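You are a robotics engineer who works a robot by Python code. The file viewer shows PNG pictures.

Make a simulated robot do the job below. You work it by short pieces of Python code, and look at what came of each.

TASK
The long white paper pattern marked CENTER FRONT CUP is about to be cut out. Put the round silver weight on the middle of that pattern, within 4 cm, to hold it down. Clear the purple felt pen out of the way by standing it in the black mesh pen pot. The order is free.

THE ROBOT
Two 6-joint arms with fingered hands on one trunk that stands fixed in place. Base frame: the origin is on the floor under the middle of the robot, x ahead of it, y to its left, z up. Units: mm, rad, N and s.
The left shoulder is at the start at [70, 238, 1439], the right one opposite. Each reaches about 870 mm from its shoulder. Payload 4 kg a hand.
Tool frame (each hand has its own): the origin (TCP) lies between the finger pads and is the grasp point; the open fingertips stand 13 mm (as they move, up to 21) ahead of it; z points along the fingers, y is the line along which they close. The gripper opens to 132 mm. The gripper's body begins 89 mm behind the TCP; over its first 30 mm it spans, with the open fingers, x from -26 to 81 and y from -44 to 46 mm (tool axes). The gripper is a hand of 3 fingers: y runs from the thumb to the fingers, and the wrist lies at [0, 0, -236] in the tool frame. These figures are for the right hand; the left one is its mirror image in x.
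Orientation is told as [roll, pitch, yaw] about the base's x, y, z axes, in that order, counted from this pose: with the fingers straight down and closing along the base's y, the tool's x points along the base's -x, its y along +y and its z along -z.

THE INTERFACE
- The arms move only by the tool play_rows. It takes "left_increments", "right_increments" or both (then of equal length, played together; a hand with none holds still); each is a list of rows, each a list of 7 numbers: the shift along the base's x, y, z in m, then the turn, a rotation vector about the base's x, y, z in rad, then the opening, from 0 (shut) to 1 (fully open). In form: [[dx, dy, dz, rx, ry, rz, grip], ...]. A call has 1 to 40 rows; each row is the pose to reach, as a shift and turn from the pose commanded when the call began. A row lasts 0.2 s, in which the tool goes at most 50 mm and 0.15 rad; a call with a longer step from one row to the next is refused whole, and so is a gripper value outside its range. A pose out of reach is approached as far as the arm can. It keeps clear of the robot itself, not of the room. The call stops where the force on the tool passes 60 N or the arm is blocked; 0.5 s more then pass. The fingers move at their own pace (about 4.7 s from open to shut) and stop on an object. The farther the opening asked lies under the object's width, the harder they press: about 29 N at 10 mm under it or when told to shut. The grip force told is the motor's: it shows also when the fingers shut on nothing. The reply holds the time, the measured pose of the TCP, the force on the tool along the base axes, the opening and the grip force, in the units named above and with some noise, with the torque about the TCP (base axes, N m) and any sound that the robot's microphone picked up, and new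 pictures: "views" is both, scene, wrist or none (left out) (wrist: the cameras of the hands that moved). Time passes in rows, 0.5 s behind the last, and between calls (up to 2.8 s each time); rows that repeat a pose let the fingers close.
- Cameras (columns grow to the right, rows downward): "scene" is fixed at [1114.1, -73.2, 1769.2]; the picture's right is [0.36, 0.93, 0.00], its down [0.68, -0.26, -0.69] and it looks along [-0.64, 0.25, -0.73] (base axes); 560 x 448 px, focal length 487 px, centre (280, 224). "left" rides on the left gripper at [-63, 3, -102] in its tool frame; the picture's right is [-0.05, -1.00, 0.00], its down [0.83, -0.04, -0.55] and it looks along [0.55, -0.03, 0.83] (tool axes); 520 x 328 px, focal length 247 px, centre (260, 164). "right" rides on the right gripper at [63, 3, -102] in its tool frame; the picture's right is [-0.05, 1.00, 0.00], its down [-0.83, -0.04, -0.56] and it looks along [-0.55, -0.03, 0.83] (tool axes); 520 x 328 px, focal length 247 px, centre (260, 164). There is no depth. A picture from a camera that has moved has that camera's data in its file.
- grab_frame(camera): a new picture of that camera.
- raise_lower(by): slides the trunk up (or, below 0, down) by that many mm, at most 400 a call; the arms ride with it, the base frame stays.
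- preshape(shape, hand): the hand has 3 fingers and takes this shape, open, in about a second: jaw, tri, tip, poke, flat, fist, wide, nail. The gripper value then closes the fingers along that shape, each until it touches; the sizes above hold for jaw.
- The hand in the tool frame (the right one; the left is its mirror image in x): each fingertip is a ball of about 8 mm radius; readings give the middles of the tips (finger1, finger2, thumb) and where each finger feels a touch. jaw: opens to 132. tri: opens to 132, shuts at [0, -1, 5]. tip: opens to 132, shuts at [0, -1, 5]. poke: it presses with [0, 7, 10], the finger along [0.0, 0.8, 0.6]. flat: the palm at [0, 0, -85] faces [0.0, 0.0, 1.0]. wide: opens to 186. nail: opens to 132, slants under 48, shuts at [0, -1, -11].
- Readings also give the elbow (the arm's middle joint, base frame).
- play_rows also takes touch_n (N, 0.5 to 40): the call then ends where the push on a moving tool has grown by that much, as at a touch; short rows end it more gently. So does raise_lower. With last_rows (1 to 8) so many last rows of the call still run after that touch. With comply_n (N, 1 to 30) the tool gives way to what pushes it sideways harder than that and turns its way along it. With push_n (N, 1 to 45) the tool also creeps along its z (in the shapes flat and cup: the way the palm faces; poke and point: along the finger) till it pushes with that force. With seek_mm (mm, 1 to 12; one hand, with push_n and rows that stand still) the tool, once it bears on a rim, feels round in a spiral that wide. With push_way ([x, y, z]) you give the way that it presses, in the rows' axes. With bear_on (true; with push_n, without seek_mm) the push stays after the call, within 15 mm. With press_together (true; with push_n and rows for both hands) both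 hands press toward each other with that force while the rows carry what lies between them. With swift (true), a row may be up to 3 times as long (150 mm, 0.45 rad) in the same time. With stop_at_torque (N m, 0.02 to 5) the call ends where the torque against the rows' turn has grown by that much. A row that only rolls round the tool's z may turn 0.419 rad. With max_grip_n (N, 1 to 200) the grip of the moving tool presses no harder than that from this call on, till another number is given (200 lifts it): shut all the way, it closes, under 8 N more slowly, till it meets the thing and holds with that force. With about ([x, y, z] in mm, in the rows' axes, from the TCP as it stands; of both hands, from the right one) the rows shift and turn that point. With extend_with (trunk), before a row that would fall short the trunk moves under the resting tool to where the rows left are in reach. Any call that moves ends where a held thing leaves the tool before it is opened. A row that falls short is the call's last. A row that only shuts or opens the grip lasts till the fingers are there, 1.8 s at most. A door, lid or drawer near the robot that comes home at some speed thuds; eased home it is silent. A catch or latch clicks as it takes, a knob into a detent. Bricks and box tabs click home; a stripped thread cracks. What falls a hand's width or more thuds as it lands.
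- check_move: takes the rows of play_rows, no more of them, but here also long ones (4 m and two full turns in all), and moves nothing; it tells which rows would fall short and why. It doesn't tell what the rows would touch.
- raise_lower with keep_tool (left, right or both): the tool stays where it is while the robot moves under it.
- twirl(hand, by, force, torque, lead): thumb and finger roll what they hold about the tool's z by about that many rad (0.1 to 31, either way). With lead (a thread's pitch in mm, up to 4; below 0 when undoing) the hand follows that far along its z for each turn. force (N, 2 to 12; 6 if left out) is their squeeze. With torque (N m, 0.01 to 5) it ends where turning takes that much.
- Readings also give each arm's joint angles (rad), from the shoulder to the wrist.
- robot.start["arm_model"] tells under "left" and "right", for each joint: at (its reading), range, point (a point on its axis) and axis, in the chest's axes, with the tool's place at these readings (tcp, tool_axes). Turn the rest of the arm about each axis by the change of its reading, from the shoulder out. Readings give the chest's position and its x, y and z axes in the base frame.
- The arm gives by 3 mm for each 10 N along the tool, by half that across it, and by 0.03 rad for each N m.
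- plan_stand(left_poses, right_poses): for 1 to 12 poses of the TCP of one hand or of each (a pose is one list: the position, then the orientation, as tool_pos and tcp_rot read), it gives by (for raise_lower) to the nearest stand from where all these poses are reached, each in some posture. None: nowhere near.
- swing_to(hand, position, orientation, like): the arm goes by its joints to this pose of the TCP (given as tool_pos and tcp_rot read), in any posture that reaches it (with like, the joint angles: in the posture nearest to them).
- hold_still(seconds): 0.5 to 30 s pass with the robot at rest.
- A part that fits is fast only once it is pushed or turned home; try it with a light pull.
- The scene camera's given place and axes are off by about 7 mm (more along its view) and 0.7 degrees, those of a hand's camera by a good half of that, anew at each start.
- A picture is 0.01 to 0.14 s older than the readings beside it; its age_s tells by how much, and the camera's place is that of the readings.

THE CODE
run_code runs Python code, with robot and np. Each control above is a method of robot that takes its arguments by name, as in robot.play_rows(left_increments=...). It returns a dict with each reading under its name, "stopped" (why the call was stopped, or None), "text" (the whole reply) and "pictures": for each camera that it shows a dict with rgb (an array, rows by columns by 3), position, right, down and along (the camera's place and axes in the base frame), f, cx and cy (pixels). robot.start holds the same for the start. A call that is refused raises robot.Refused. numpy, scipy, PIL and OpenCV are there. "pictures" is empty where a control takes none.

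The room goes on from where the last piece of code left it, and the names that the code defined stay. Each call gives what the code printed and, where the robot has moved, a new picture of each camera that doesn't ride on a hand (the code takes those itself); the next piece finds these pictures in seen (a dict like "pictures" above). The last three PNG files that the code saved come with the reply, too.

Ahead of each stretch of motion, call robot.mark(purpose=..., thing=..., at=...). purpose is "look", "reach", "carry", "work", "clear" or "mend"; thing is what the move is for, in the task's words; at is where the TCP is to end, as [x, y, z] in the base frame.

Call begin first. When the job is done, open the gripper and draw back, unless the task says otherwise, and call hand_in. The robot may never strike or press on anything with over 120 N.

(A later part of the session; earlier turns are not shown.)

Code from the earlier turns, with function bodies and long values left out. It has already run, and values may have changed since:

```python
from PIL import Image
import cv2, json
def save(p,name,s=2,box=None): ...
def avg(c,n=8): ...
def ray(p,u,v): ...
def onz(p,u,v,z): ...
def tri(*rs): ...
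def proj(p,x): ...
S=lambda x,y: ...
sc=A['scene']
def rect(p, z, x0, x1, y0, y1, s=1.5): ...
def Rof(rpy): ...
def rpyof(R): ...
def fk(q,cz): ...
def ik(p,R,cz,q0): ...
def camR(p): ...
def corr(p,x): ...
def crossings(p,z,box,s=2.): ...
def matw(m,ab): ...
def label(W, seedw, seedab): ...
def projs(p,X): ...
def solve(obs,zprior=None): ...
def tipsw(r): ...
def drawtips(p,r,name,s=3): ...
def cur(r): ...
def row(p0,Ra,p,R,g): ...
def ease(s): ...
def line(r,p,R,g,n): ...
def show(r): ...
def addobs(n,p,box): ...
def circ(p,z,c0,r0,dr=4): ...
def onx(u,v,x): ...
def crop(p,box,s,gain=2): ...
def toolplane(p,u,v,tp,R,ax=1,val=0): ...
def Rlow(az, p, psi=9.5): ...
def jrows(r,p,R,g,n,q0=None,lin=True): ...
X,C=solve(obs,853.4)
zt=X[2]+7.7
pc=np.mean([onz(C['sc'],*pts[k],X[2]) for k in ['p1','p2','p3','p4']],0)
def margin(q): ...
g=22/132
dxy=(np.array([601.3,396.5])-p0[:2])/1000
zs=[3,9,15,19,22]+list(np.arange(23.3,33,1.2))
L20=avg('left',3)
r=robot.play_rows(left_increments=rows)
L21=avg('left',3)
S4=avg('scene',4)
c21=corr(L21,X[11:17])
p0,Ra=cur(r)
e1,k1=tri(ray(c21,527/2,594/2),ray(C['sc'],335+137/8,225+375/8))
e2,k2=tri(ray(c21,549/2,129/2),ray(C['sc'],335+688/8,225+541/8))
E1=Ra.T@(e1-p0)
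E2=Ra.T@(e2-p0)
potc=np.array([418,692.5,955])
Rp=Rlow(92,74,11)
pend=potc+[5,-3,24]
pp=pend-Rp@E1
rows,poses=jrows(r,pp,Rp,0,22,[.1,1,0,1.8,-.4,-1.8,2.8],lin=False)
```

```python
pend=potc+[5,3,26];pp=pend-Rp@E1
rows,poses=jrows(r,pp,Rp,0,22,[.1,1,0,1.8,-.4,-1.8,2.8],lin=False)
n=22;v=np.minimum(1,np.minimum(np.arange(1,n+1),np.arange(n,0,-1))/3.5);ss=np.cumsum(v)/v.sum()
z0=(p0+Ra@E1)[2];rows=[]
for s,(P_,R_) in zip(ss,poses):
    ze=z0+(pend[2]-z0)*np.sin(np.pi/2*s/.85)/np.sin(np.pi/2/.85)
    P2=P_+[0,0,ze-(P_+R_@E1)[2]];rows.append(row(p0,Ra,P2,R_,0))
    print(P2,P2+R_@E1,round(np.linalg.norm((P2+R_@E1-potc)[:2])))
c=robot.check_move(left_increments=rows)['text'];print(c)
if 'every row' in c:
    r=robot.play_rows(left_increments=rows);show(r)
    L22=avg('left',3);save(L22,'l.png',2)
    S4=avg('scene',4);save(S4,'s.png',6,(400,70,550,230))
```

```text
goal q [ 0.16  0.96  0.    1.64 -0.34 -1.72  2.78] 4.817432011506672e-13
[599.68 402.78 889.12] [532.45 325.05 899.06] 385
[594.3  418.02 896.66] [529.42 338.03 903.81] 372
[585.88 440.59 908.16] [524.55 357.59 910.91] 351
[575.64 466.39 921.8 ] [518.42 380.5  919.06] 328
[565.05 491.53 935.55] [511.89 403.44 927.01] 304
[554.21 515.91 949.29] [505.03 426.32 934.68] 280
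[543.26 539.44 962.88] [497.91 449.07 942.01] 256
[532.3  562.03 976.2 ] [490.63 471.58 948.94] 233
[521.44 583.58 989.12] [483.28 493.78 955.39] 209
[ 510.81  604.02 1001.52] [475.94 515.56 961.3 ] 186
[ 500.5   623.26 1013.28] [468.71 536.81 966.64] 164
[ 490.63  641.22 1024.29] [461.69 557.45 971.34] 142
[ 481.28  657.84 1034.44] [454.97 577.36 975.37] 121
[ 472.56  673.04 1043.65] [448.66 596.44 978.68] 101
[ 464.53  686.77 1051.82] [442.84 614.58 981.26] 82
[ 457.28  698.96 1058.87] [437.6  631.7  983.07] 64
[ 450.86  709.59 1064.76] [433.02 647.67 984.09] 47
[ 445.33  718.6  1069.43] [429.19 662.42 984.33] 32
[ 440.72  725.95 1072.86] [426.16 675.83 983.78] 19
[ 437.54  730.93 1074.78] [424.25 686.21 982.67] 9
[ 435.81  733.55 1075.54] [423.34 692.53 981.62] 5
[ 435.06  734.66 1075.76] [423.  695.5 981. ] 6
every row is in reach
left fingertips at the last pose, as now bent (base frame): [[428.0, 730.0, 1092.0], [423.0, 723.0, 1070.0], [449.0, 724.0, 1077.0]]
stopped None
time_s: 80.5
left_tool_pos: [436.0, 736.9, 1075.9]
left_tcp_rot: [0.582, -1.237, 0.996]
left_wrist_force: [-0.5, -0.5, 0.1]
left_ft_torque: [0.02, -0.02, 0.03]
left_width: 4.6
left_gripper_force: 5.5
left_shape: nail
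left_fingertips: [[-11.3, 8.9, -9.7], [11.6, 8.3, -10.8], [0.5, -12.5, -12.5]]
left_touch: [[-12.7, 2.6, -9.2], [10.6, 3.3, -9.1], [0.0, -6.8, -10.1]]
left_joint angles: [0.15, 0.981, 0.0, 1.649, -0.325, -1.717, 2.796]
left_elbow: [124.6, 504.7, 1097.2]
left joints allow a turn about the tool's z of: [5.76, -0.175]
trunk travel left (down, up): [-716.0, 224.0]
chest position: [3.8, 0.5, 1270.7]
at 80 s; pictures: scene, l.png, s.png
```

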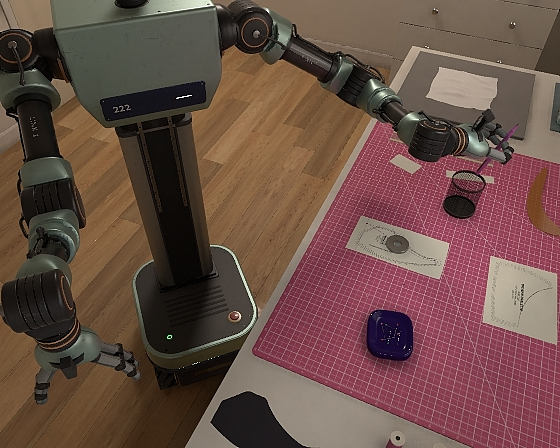

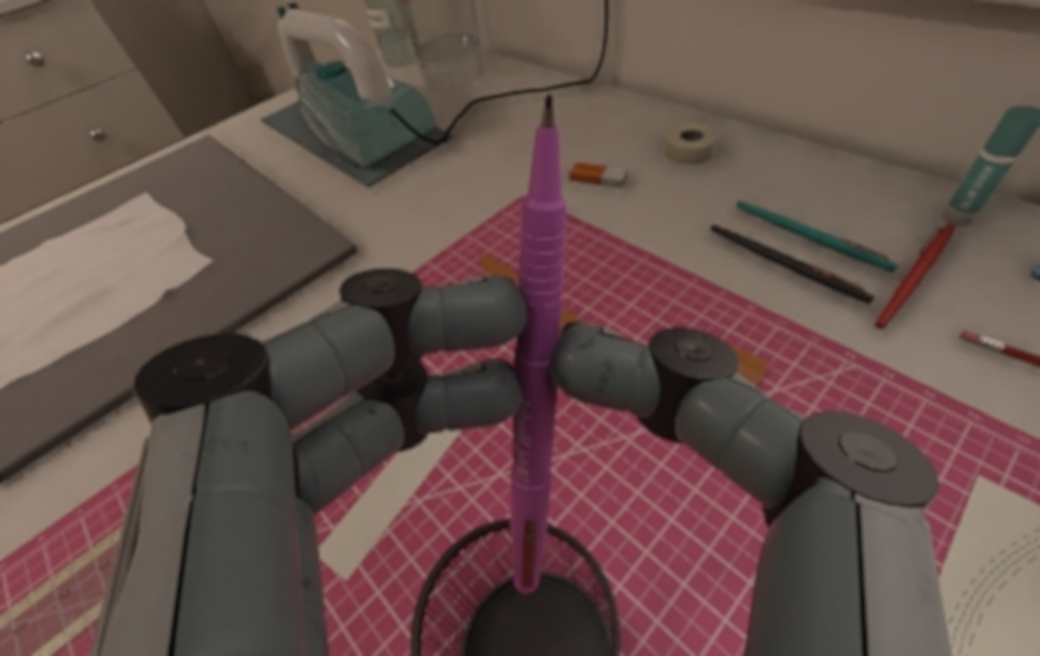

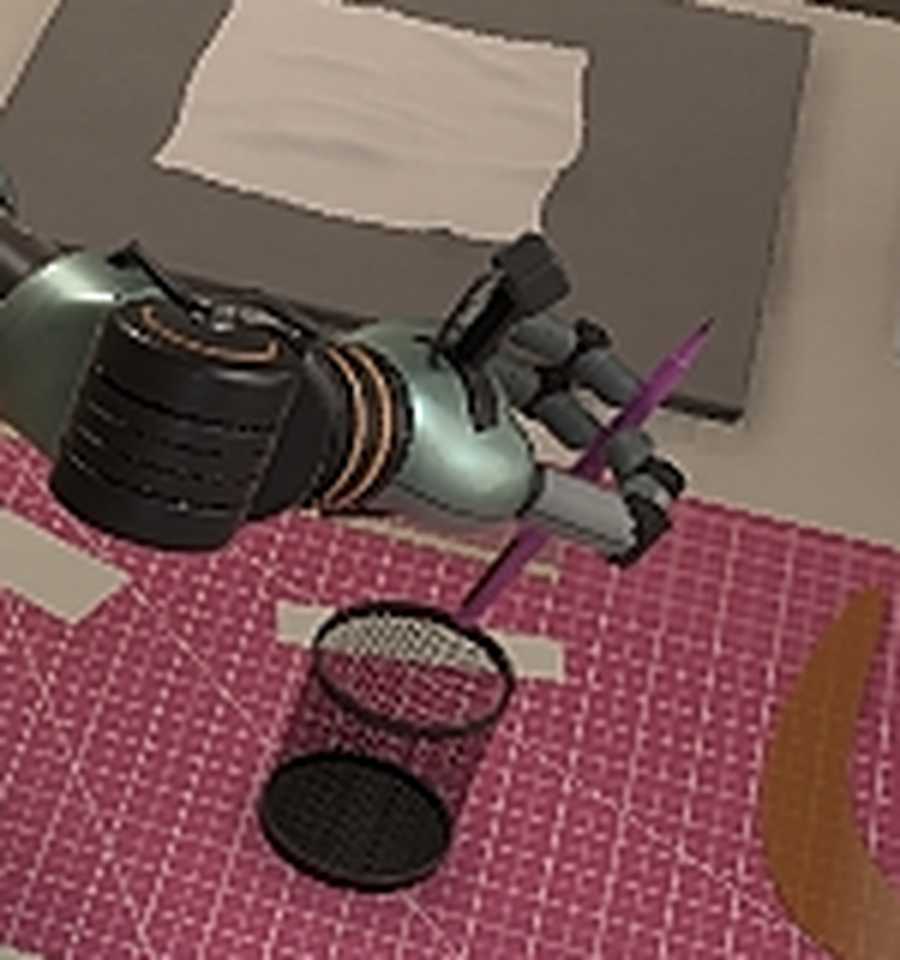

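```python
c22=corr(L22,X[11:17]);p0,Ra=cur(r)
e1,k1=tri(ray(c22,527/2,592/2),ray(C['sc'],400+462/6,70+628/6));print(e1,k1,Ra.T@(e1-p0))
print('rim',[onz(c22,*q,955) for q in [(416/2,640/2),(617/2,640/2),(520/2,522/2)]],circ(c22,955,potc[:2],40,4))
if np.linalg.norm(e1[:2]-potc[:2])<18:
    dl=np.array([411-e1[0],679-e1[1],973-p0[2]]);print(dl)
    rows=[[*(dl*s/1000),0,0,0,0] for s in [.04,.14,.28,.43,.58,.7,.78,.82]]
    c=robot.check_move(left_increments=rows+[[*(dl/1000),0,0,0,0]])['text'];print(c)
    if 'every row' in c:
        robot.mark(purpose='carry',thing='purple felt pen',at=(p0+dl).round().tolist())
        r=robot.play_rows(left_increments=rows);print(r['stopped'],r['left_tool_pos'],r['left_wrist_force'])
        if not r['stopped']:
            r=robot.play_rows(left_increments=[[*(dl*s/1000),0,0,0,0] for s in [.04,.08,.11,.14,.16,.18]],touch_n=2.5);show(r)
        L23=avg('left',3);save(L23,'l.png',2)
        S4=avg('scene',4);save(S4,'s.png',6,(380,90,530,250))
```

```text
[424.28 701.63 978.37] [np.float64(1.7109530754411943), np.float64(1.710953075441054)] [103.93  -6.69  -6.83]
rim [array([377.3 , 689.88, 955.  ]), array([453.4 , 688.92, 955.  ]), array([417.28, 732.86, 955.  ])] [416.35 694.98  38.65]
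[ -13.28  -22.63 -102.9 ]
every row is in reach
left fingertips at the last pose, as now bent (base frame): [[415.0, 708.0, 989.0], [411.0, 700.0, 967.0], [435.0, 702.0, 974.0]]
None [424.0, 718.2, 991.4] [0.1, 0.6, 0.4]
stopped None
time_s: 83.9
left_tool_pos: [421.5, 713.8, 972.5]
left_tcp_rot: [0.584, -1.239, 0.995]
left_wrist_force: [-0.8, -0.3, -0.6]
left_ft_torque: [0.01, -0.04, -0.02]
left_width: 4.6
left_gripper_force: 5.6
left_shape: nail
left_fingertips: [[-12.3, 9.3, -10.8], [11.6, 8.3, -10.8], [0.5, -12.5, -12.5]]
left_touch: [[-11.9, 2.9, -8.9], [11.3, 3.4, -9.3], [-0.3, -7.0, -10.3]]
left_joint angles: [0.047, 0.785, 0.0, 1.571, -0.511, -1.616, 2.92]
left_elbow: [110.8, 466.0, 1045.1]
left joints allow a turn about the tool's z of: [5.934, 0.0]
trunk travel left (down, up): [-716.0, 224.0]
chest position: [3.8, 0.4, 1270.7]
at 84 s; pictures: scene, l.png, s.png
```

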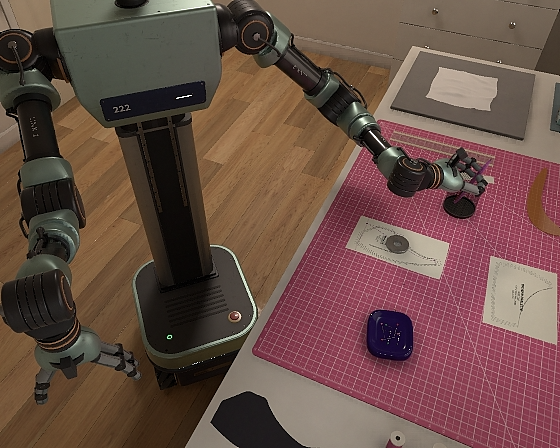

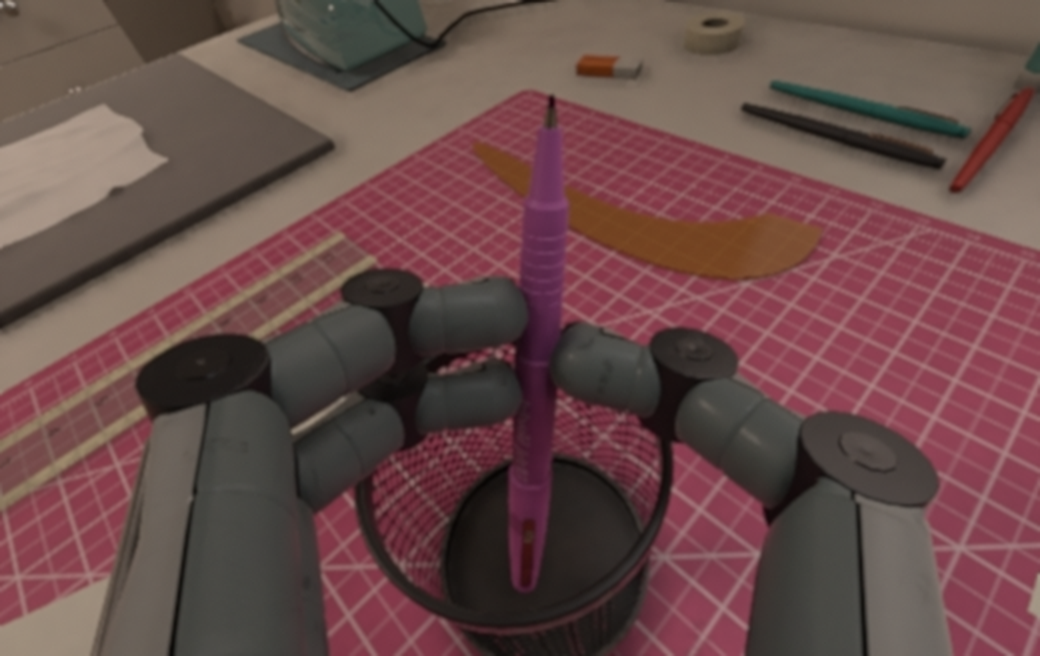

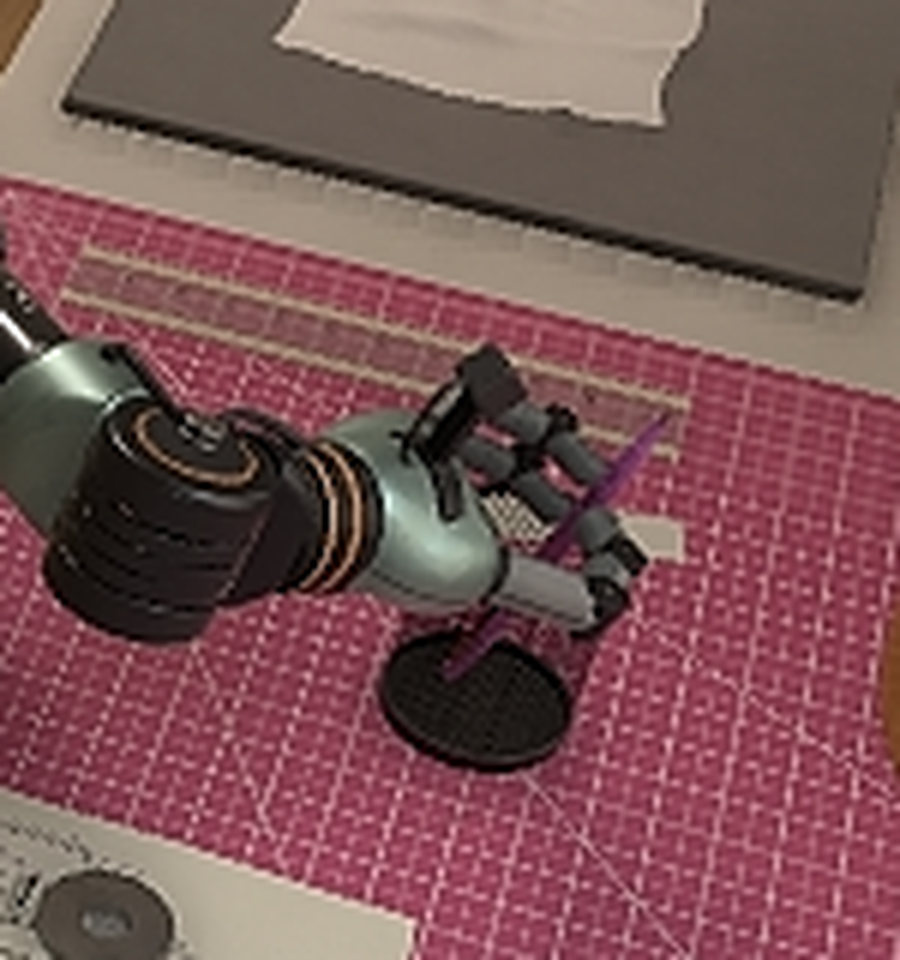

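```python
robot.mark(purpose='clear',thing='purple felt pen',at=[425,640,1075])
g=32/132
r=robot.play_rows(left_increments=[[0,0,0,0,0,0,g]]);show(r)
L24=avg('left',3);save(L24,'l.png',2)
```

```text
stopped None
time_s: 85.4
left_tool_pos: [421.5, 713.8, 972.7]
left_tcp_rot: [0.584, -1.239, 0.995]
left_wrist_force: [0.1, -0.9, 0.1]
left_mean force: [-0.11, -0.07, 0.05]
left_ft_torque: [0.0, 0.0, 0.01]
left_width: 30.7
left_gripper_force: 0.1
left_shape: nail
left_fingertips: [[-11.8, 24.3, -9.5], [12.0, 24.3, -10.5], [-0.3, -24.5, -12.2]]
left_joint angles: [0.049, 0.787, 0.0, 1.571, -0.511, -1.616, 2.92]
left_elbow: [110.7, 465.0, 1043.6]
left joints allow a turn about the tool's z of: [5.934, 0.0]
trunk travel left (down, up): [-716.0, 224.0]
chest position: [3.8, 0.4, 1270.7]
at 85 s; pictures: scene, l.png
```

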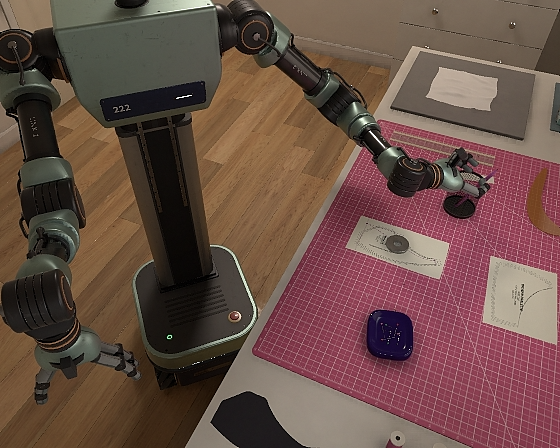

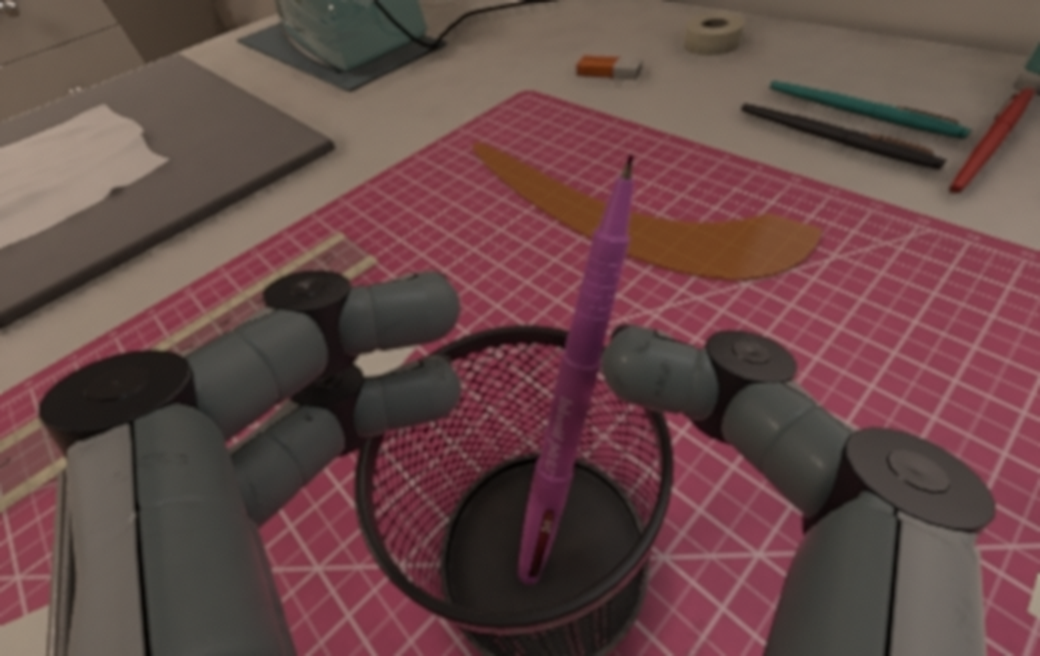

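```python
p0,Ra=cur(r)
rows=line(r,p0+[5,-115,95],Rlow(92,70,16),1,10)
for k in range(3): rows[k][6]=45/132
c=robot.check_move(left_increments=rows)['text'];print(c)
if 'every row' not in c:
    rows=line(r,p0+[5,-95,85],Rlow(84,72,18),1,10)
    for k in range(3): rows[k][6]=45/132
    c=robot.check_move(left_increments=rows)['text'];print(c)
if 'every row' in c:
    robot.mark(purpose='clear',thing='purple felt pen',at=(p0+np.array(rows[-1][:3])*1000).round().tolist())
    r=robot.play_rows(left_increments=rows+[rows[-1]]*2);show(r)
S5=avg('scene',6);save(S5,'s.png',4,(240,100,560,448))
L25=avg('left',3);save(L25,'l.png',2)
c5=corr(S5,X[5:11]);wf=circ(c5,zt,(471,477),28,4)
im=rect(c5,X[2],320,620,330,630,2).astype(float);m=((im[...,1]>.8*im[...,0])&(im[...,1]>90)).astype(np.uint8)
ct=max(cv2.findContours(m,cv2.RETR_EXTERNAL,cv2.CHAIN_APPROX_NONE)[0],key=cv2.contourArea);(cu,cv_),sz,an=cv2.minAreaRect(ct)
print('weight',wf,'sheet',620-cv_/2,630-cu/2,np.array(sz)/2,'was',pc)
Image.fromarray(np.clip(np.abs(S5['rgb']-sc['rgb'])*3,0,255).astype(np.uint8)).resize((1120,896)).save('d.png')
```

```text
every row is in reach
left fingertips at the last pose, as now bent (base frame): [[407.0, 595.0, 1089.0], [401.0, 587.0, 1067.0], [451.0, 586.0, 1066.0]]
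stopped None
time_s: 87.8
left_tool_pos: [427.0, 597.1, 1068.1]
left_tcp_rot: [0.65, -1.127, 0.906]
left_wrist_force: [0.3, -0.2, -0.1]
left_mean force: [-0.38, 0.02, 0.04]
left_ft_torque: [-0.01, 0.01, -0.01]
left_width: 131.5
left_gripper_force: 0.0
left_shape: nail
left_fingertips: [[-12.7, 75.3, 4.2], [11.9, 74.2, 5.2], [-0.5, -76.3, 4.7]]
left_joint angles: [0.187, 0.644, 0.0, 1.957, -0.648, -1.983, 2.47]
left_elbow: [149.7, 427.6, 1024.8]
left joints allow a turn about the tool's z of: [5.411, -0.524]
trunk travel left (down, up): [-716.0, 224.0]
chest position: [3.9, -0.0, 1270.7]
weight [471.43 476.62  29.08] sheet 473.5874328613281 480.6832733154297 [232.57 124.73] was [468.35 480.72 853.45]
at 88 s; pictures: scene, s.png, l.png, d.png
```

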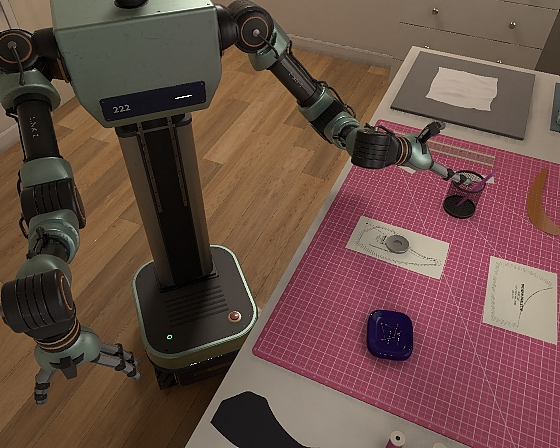

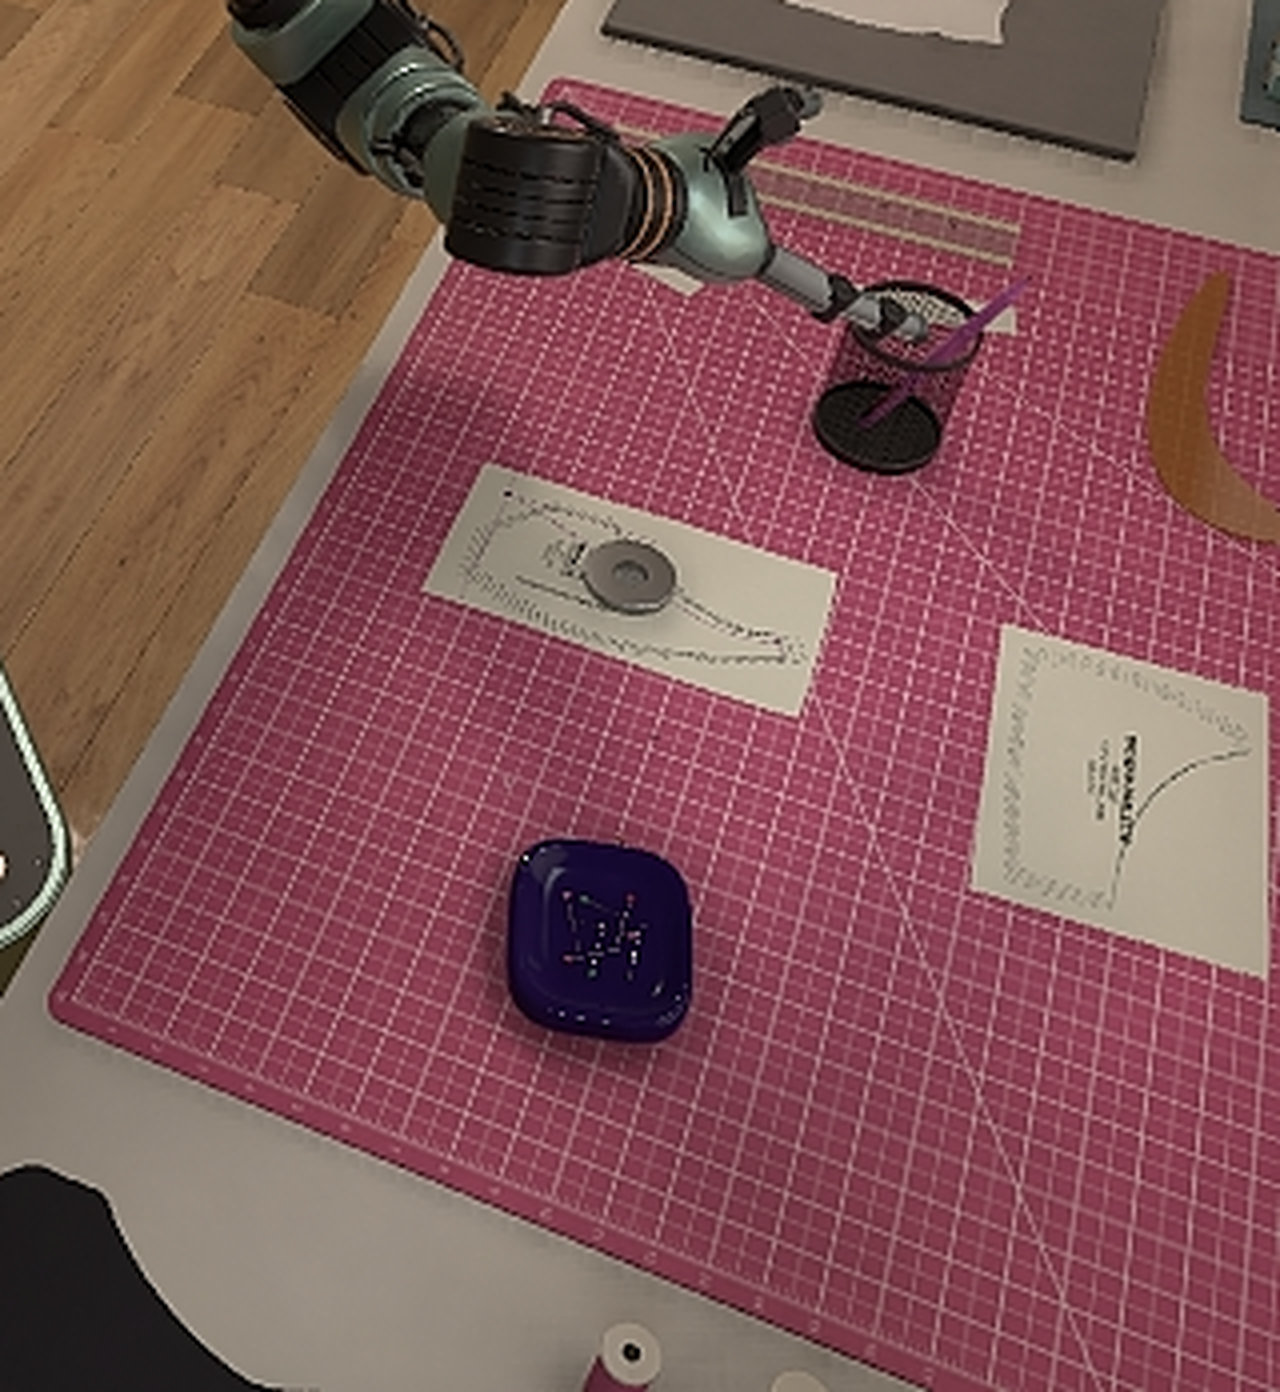

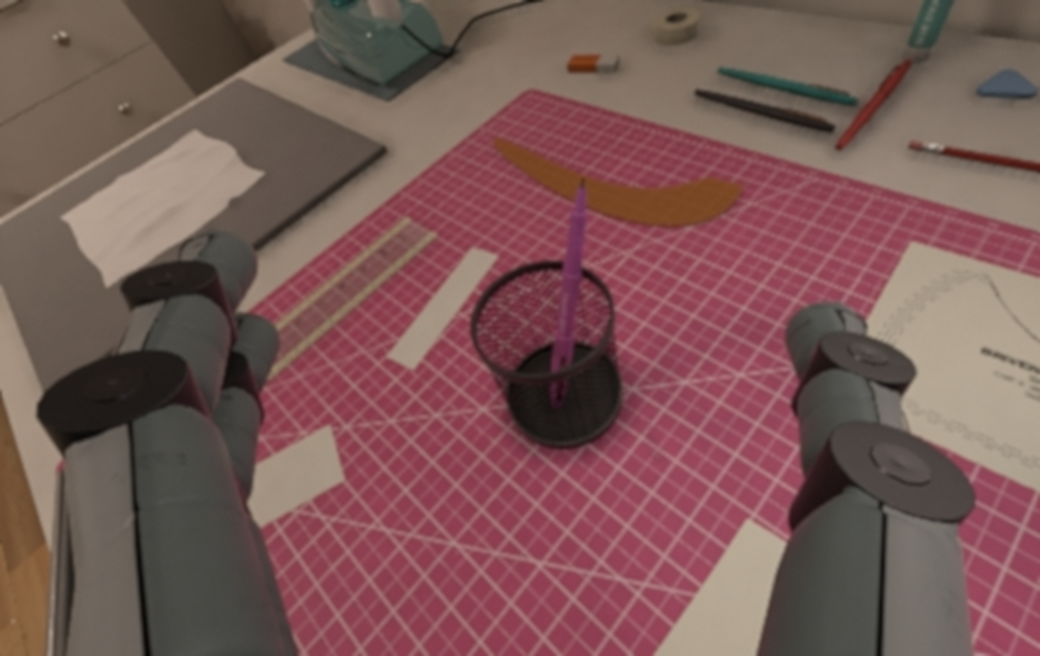

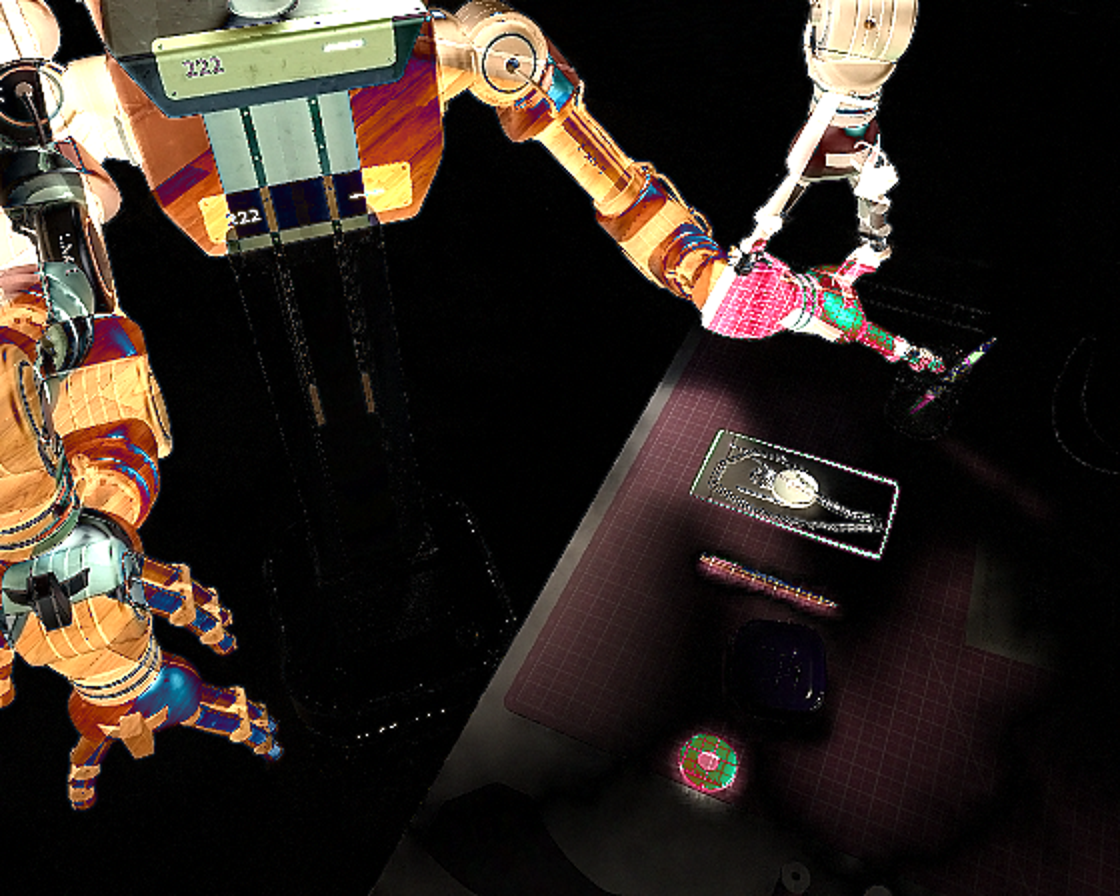

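Request:
hand_in()

```text
Handed in.
```

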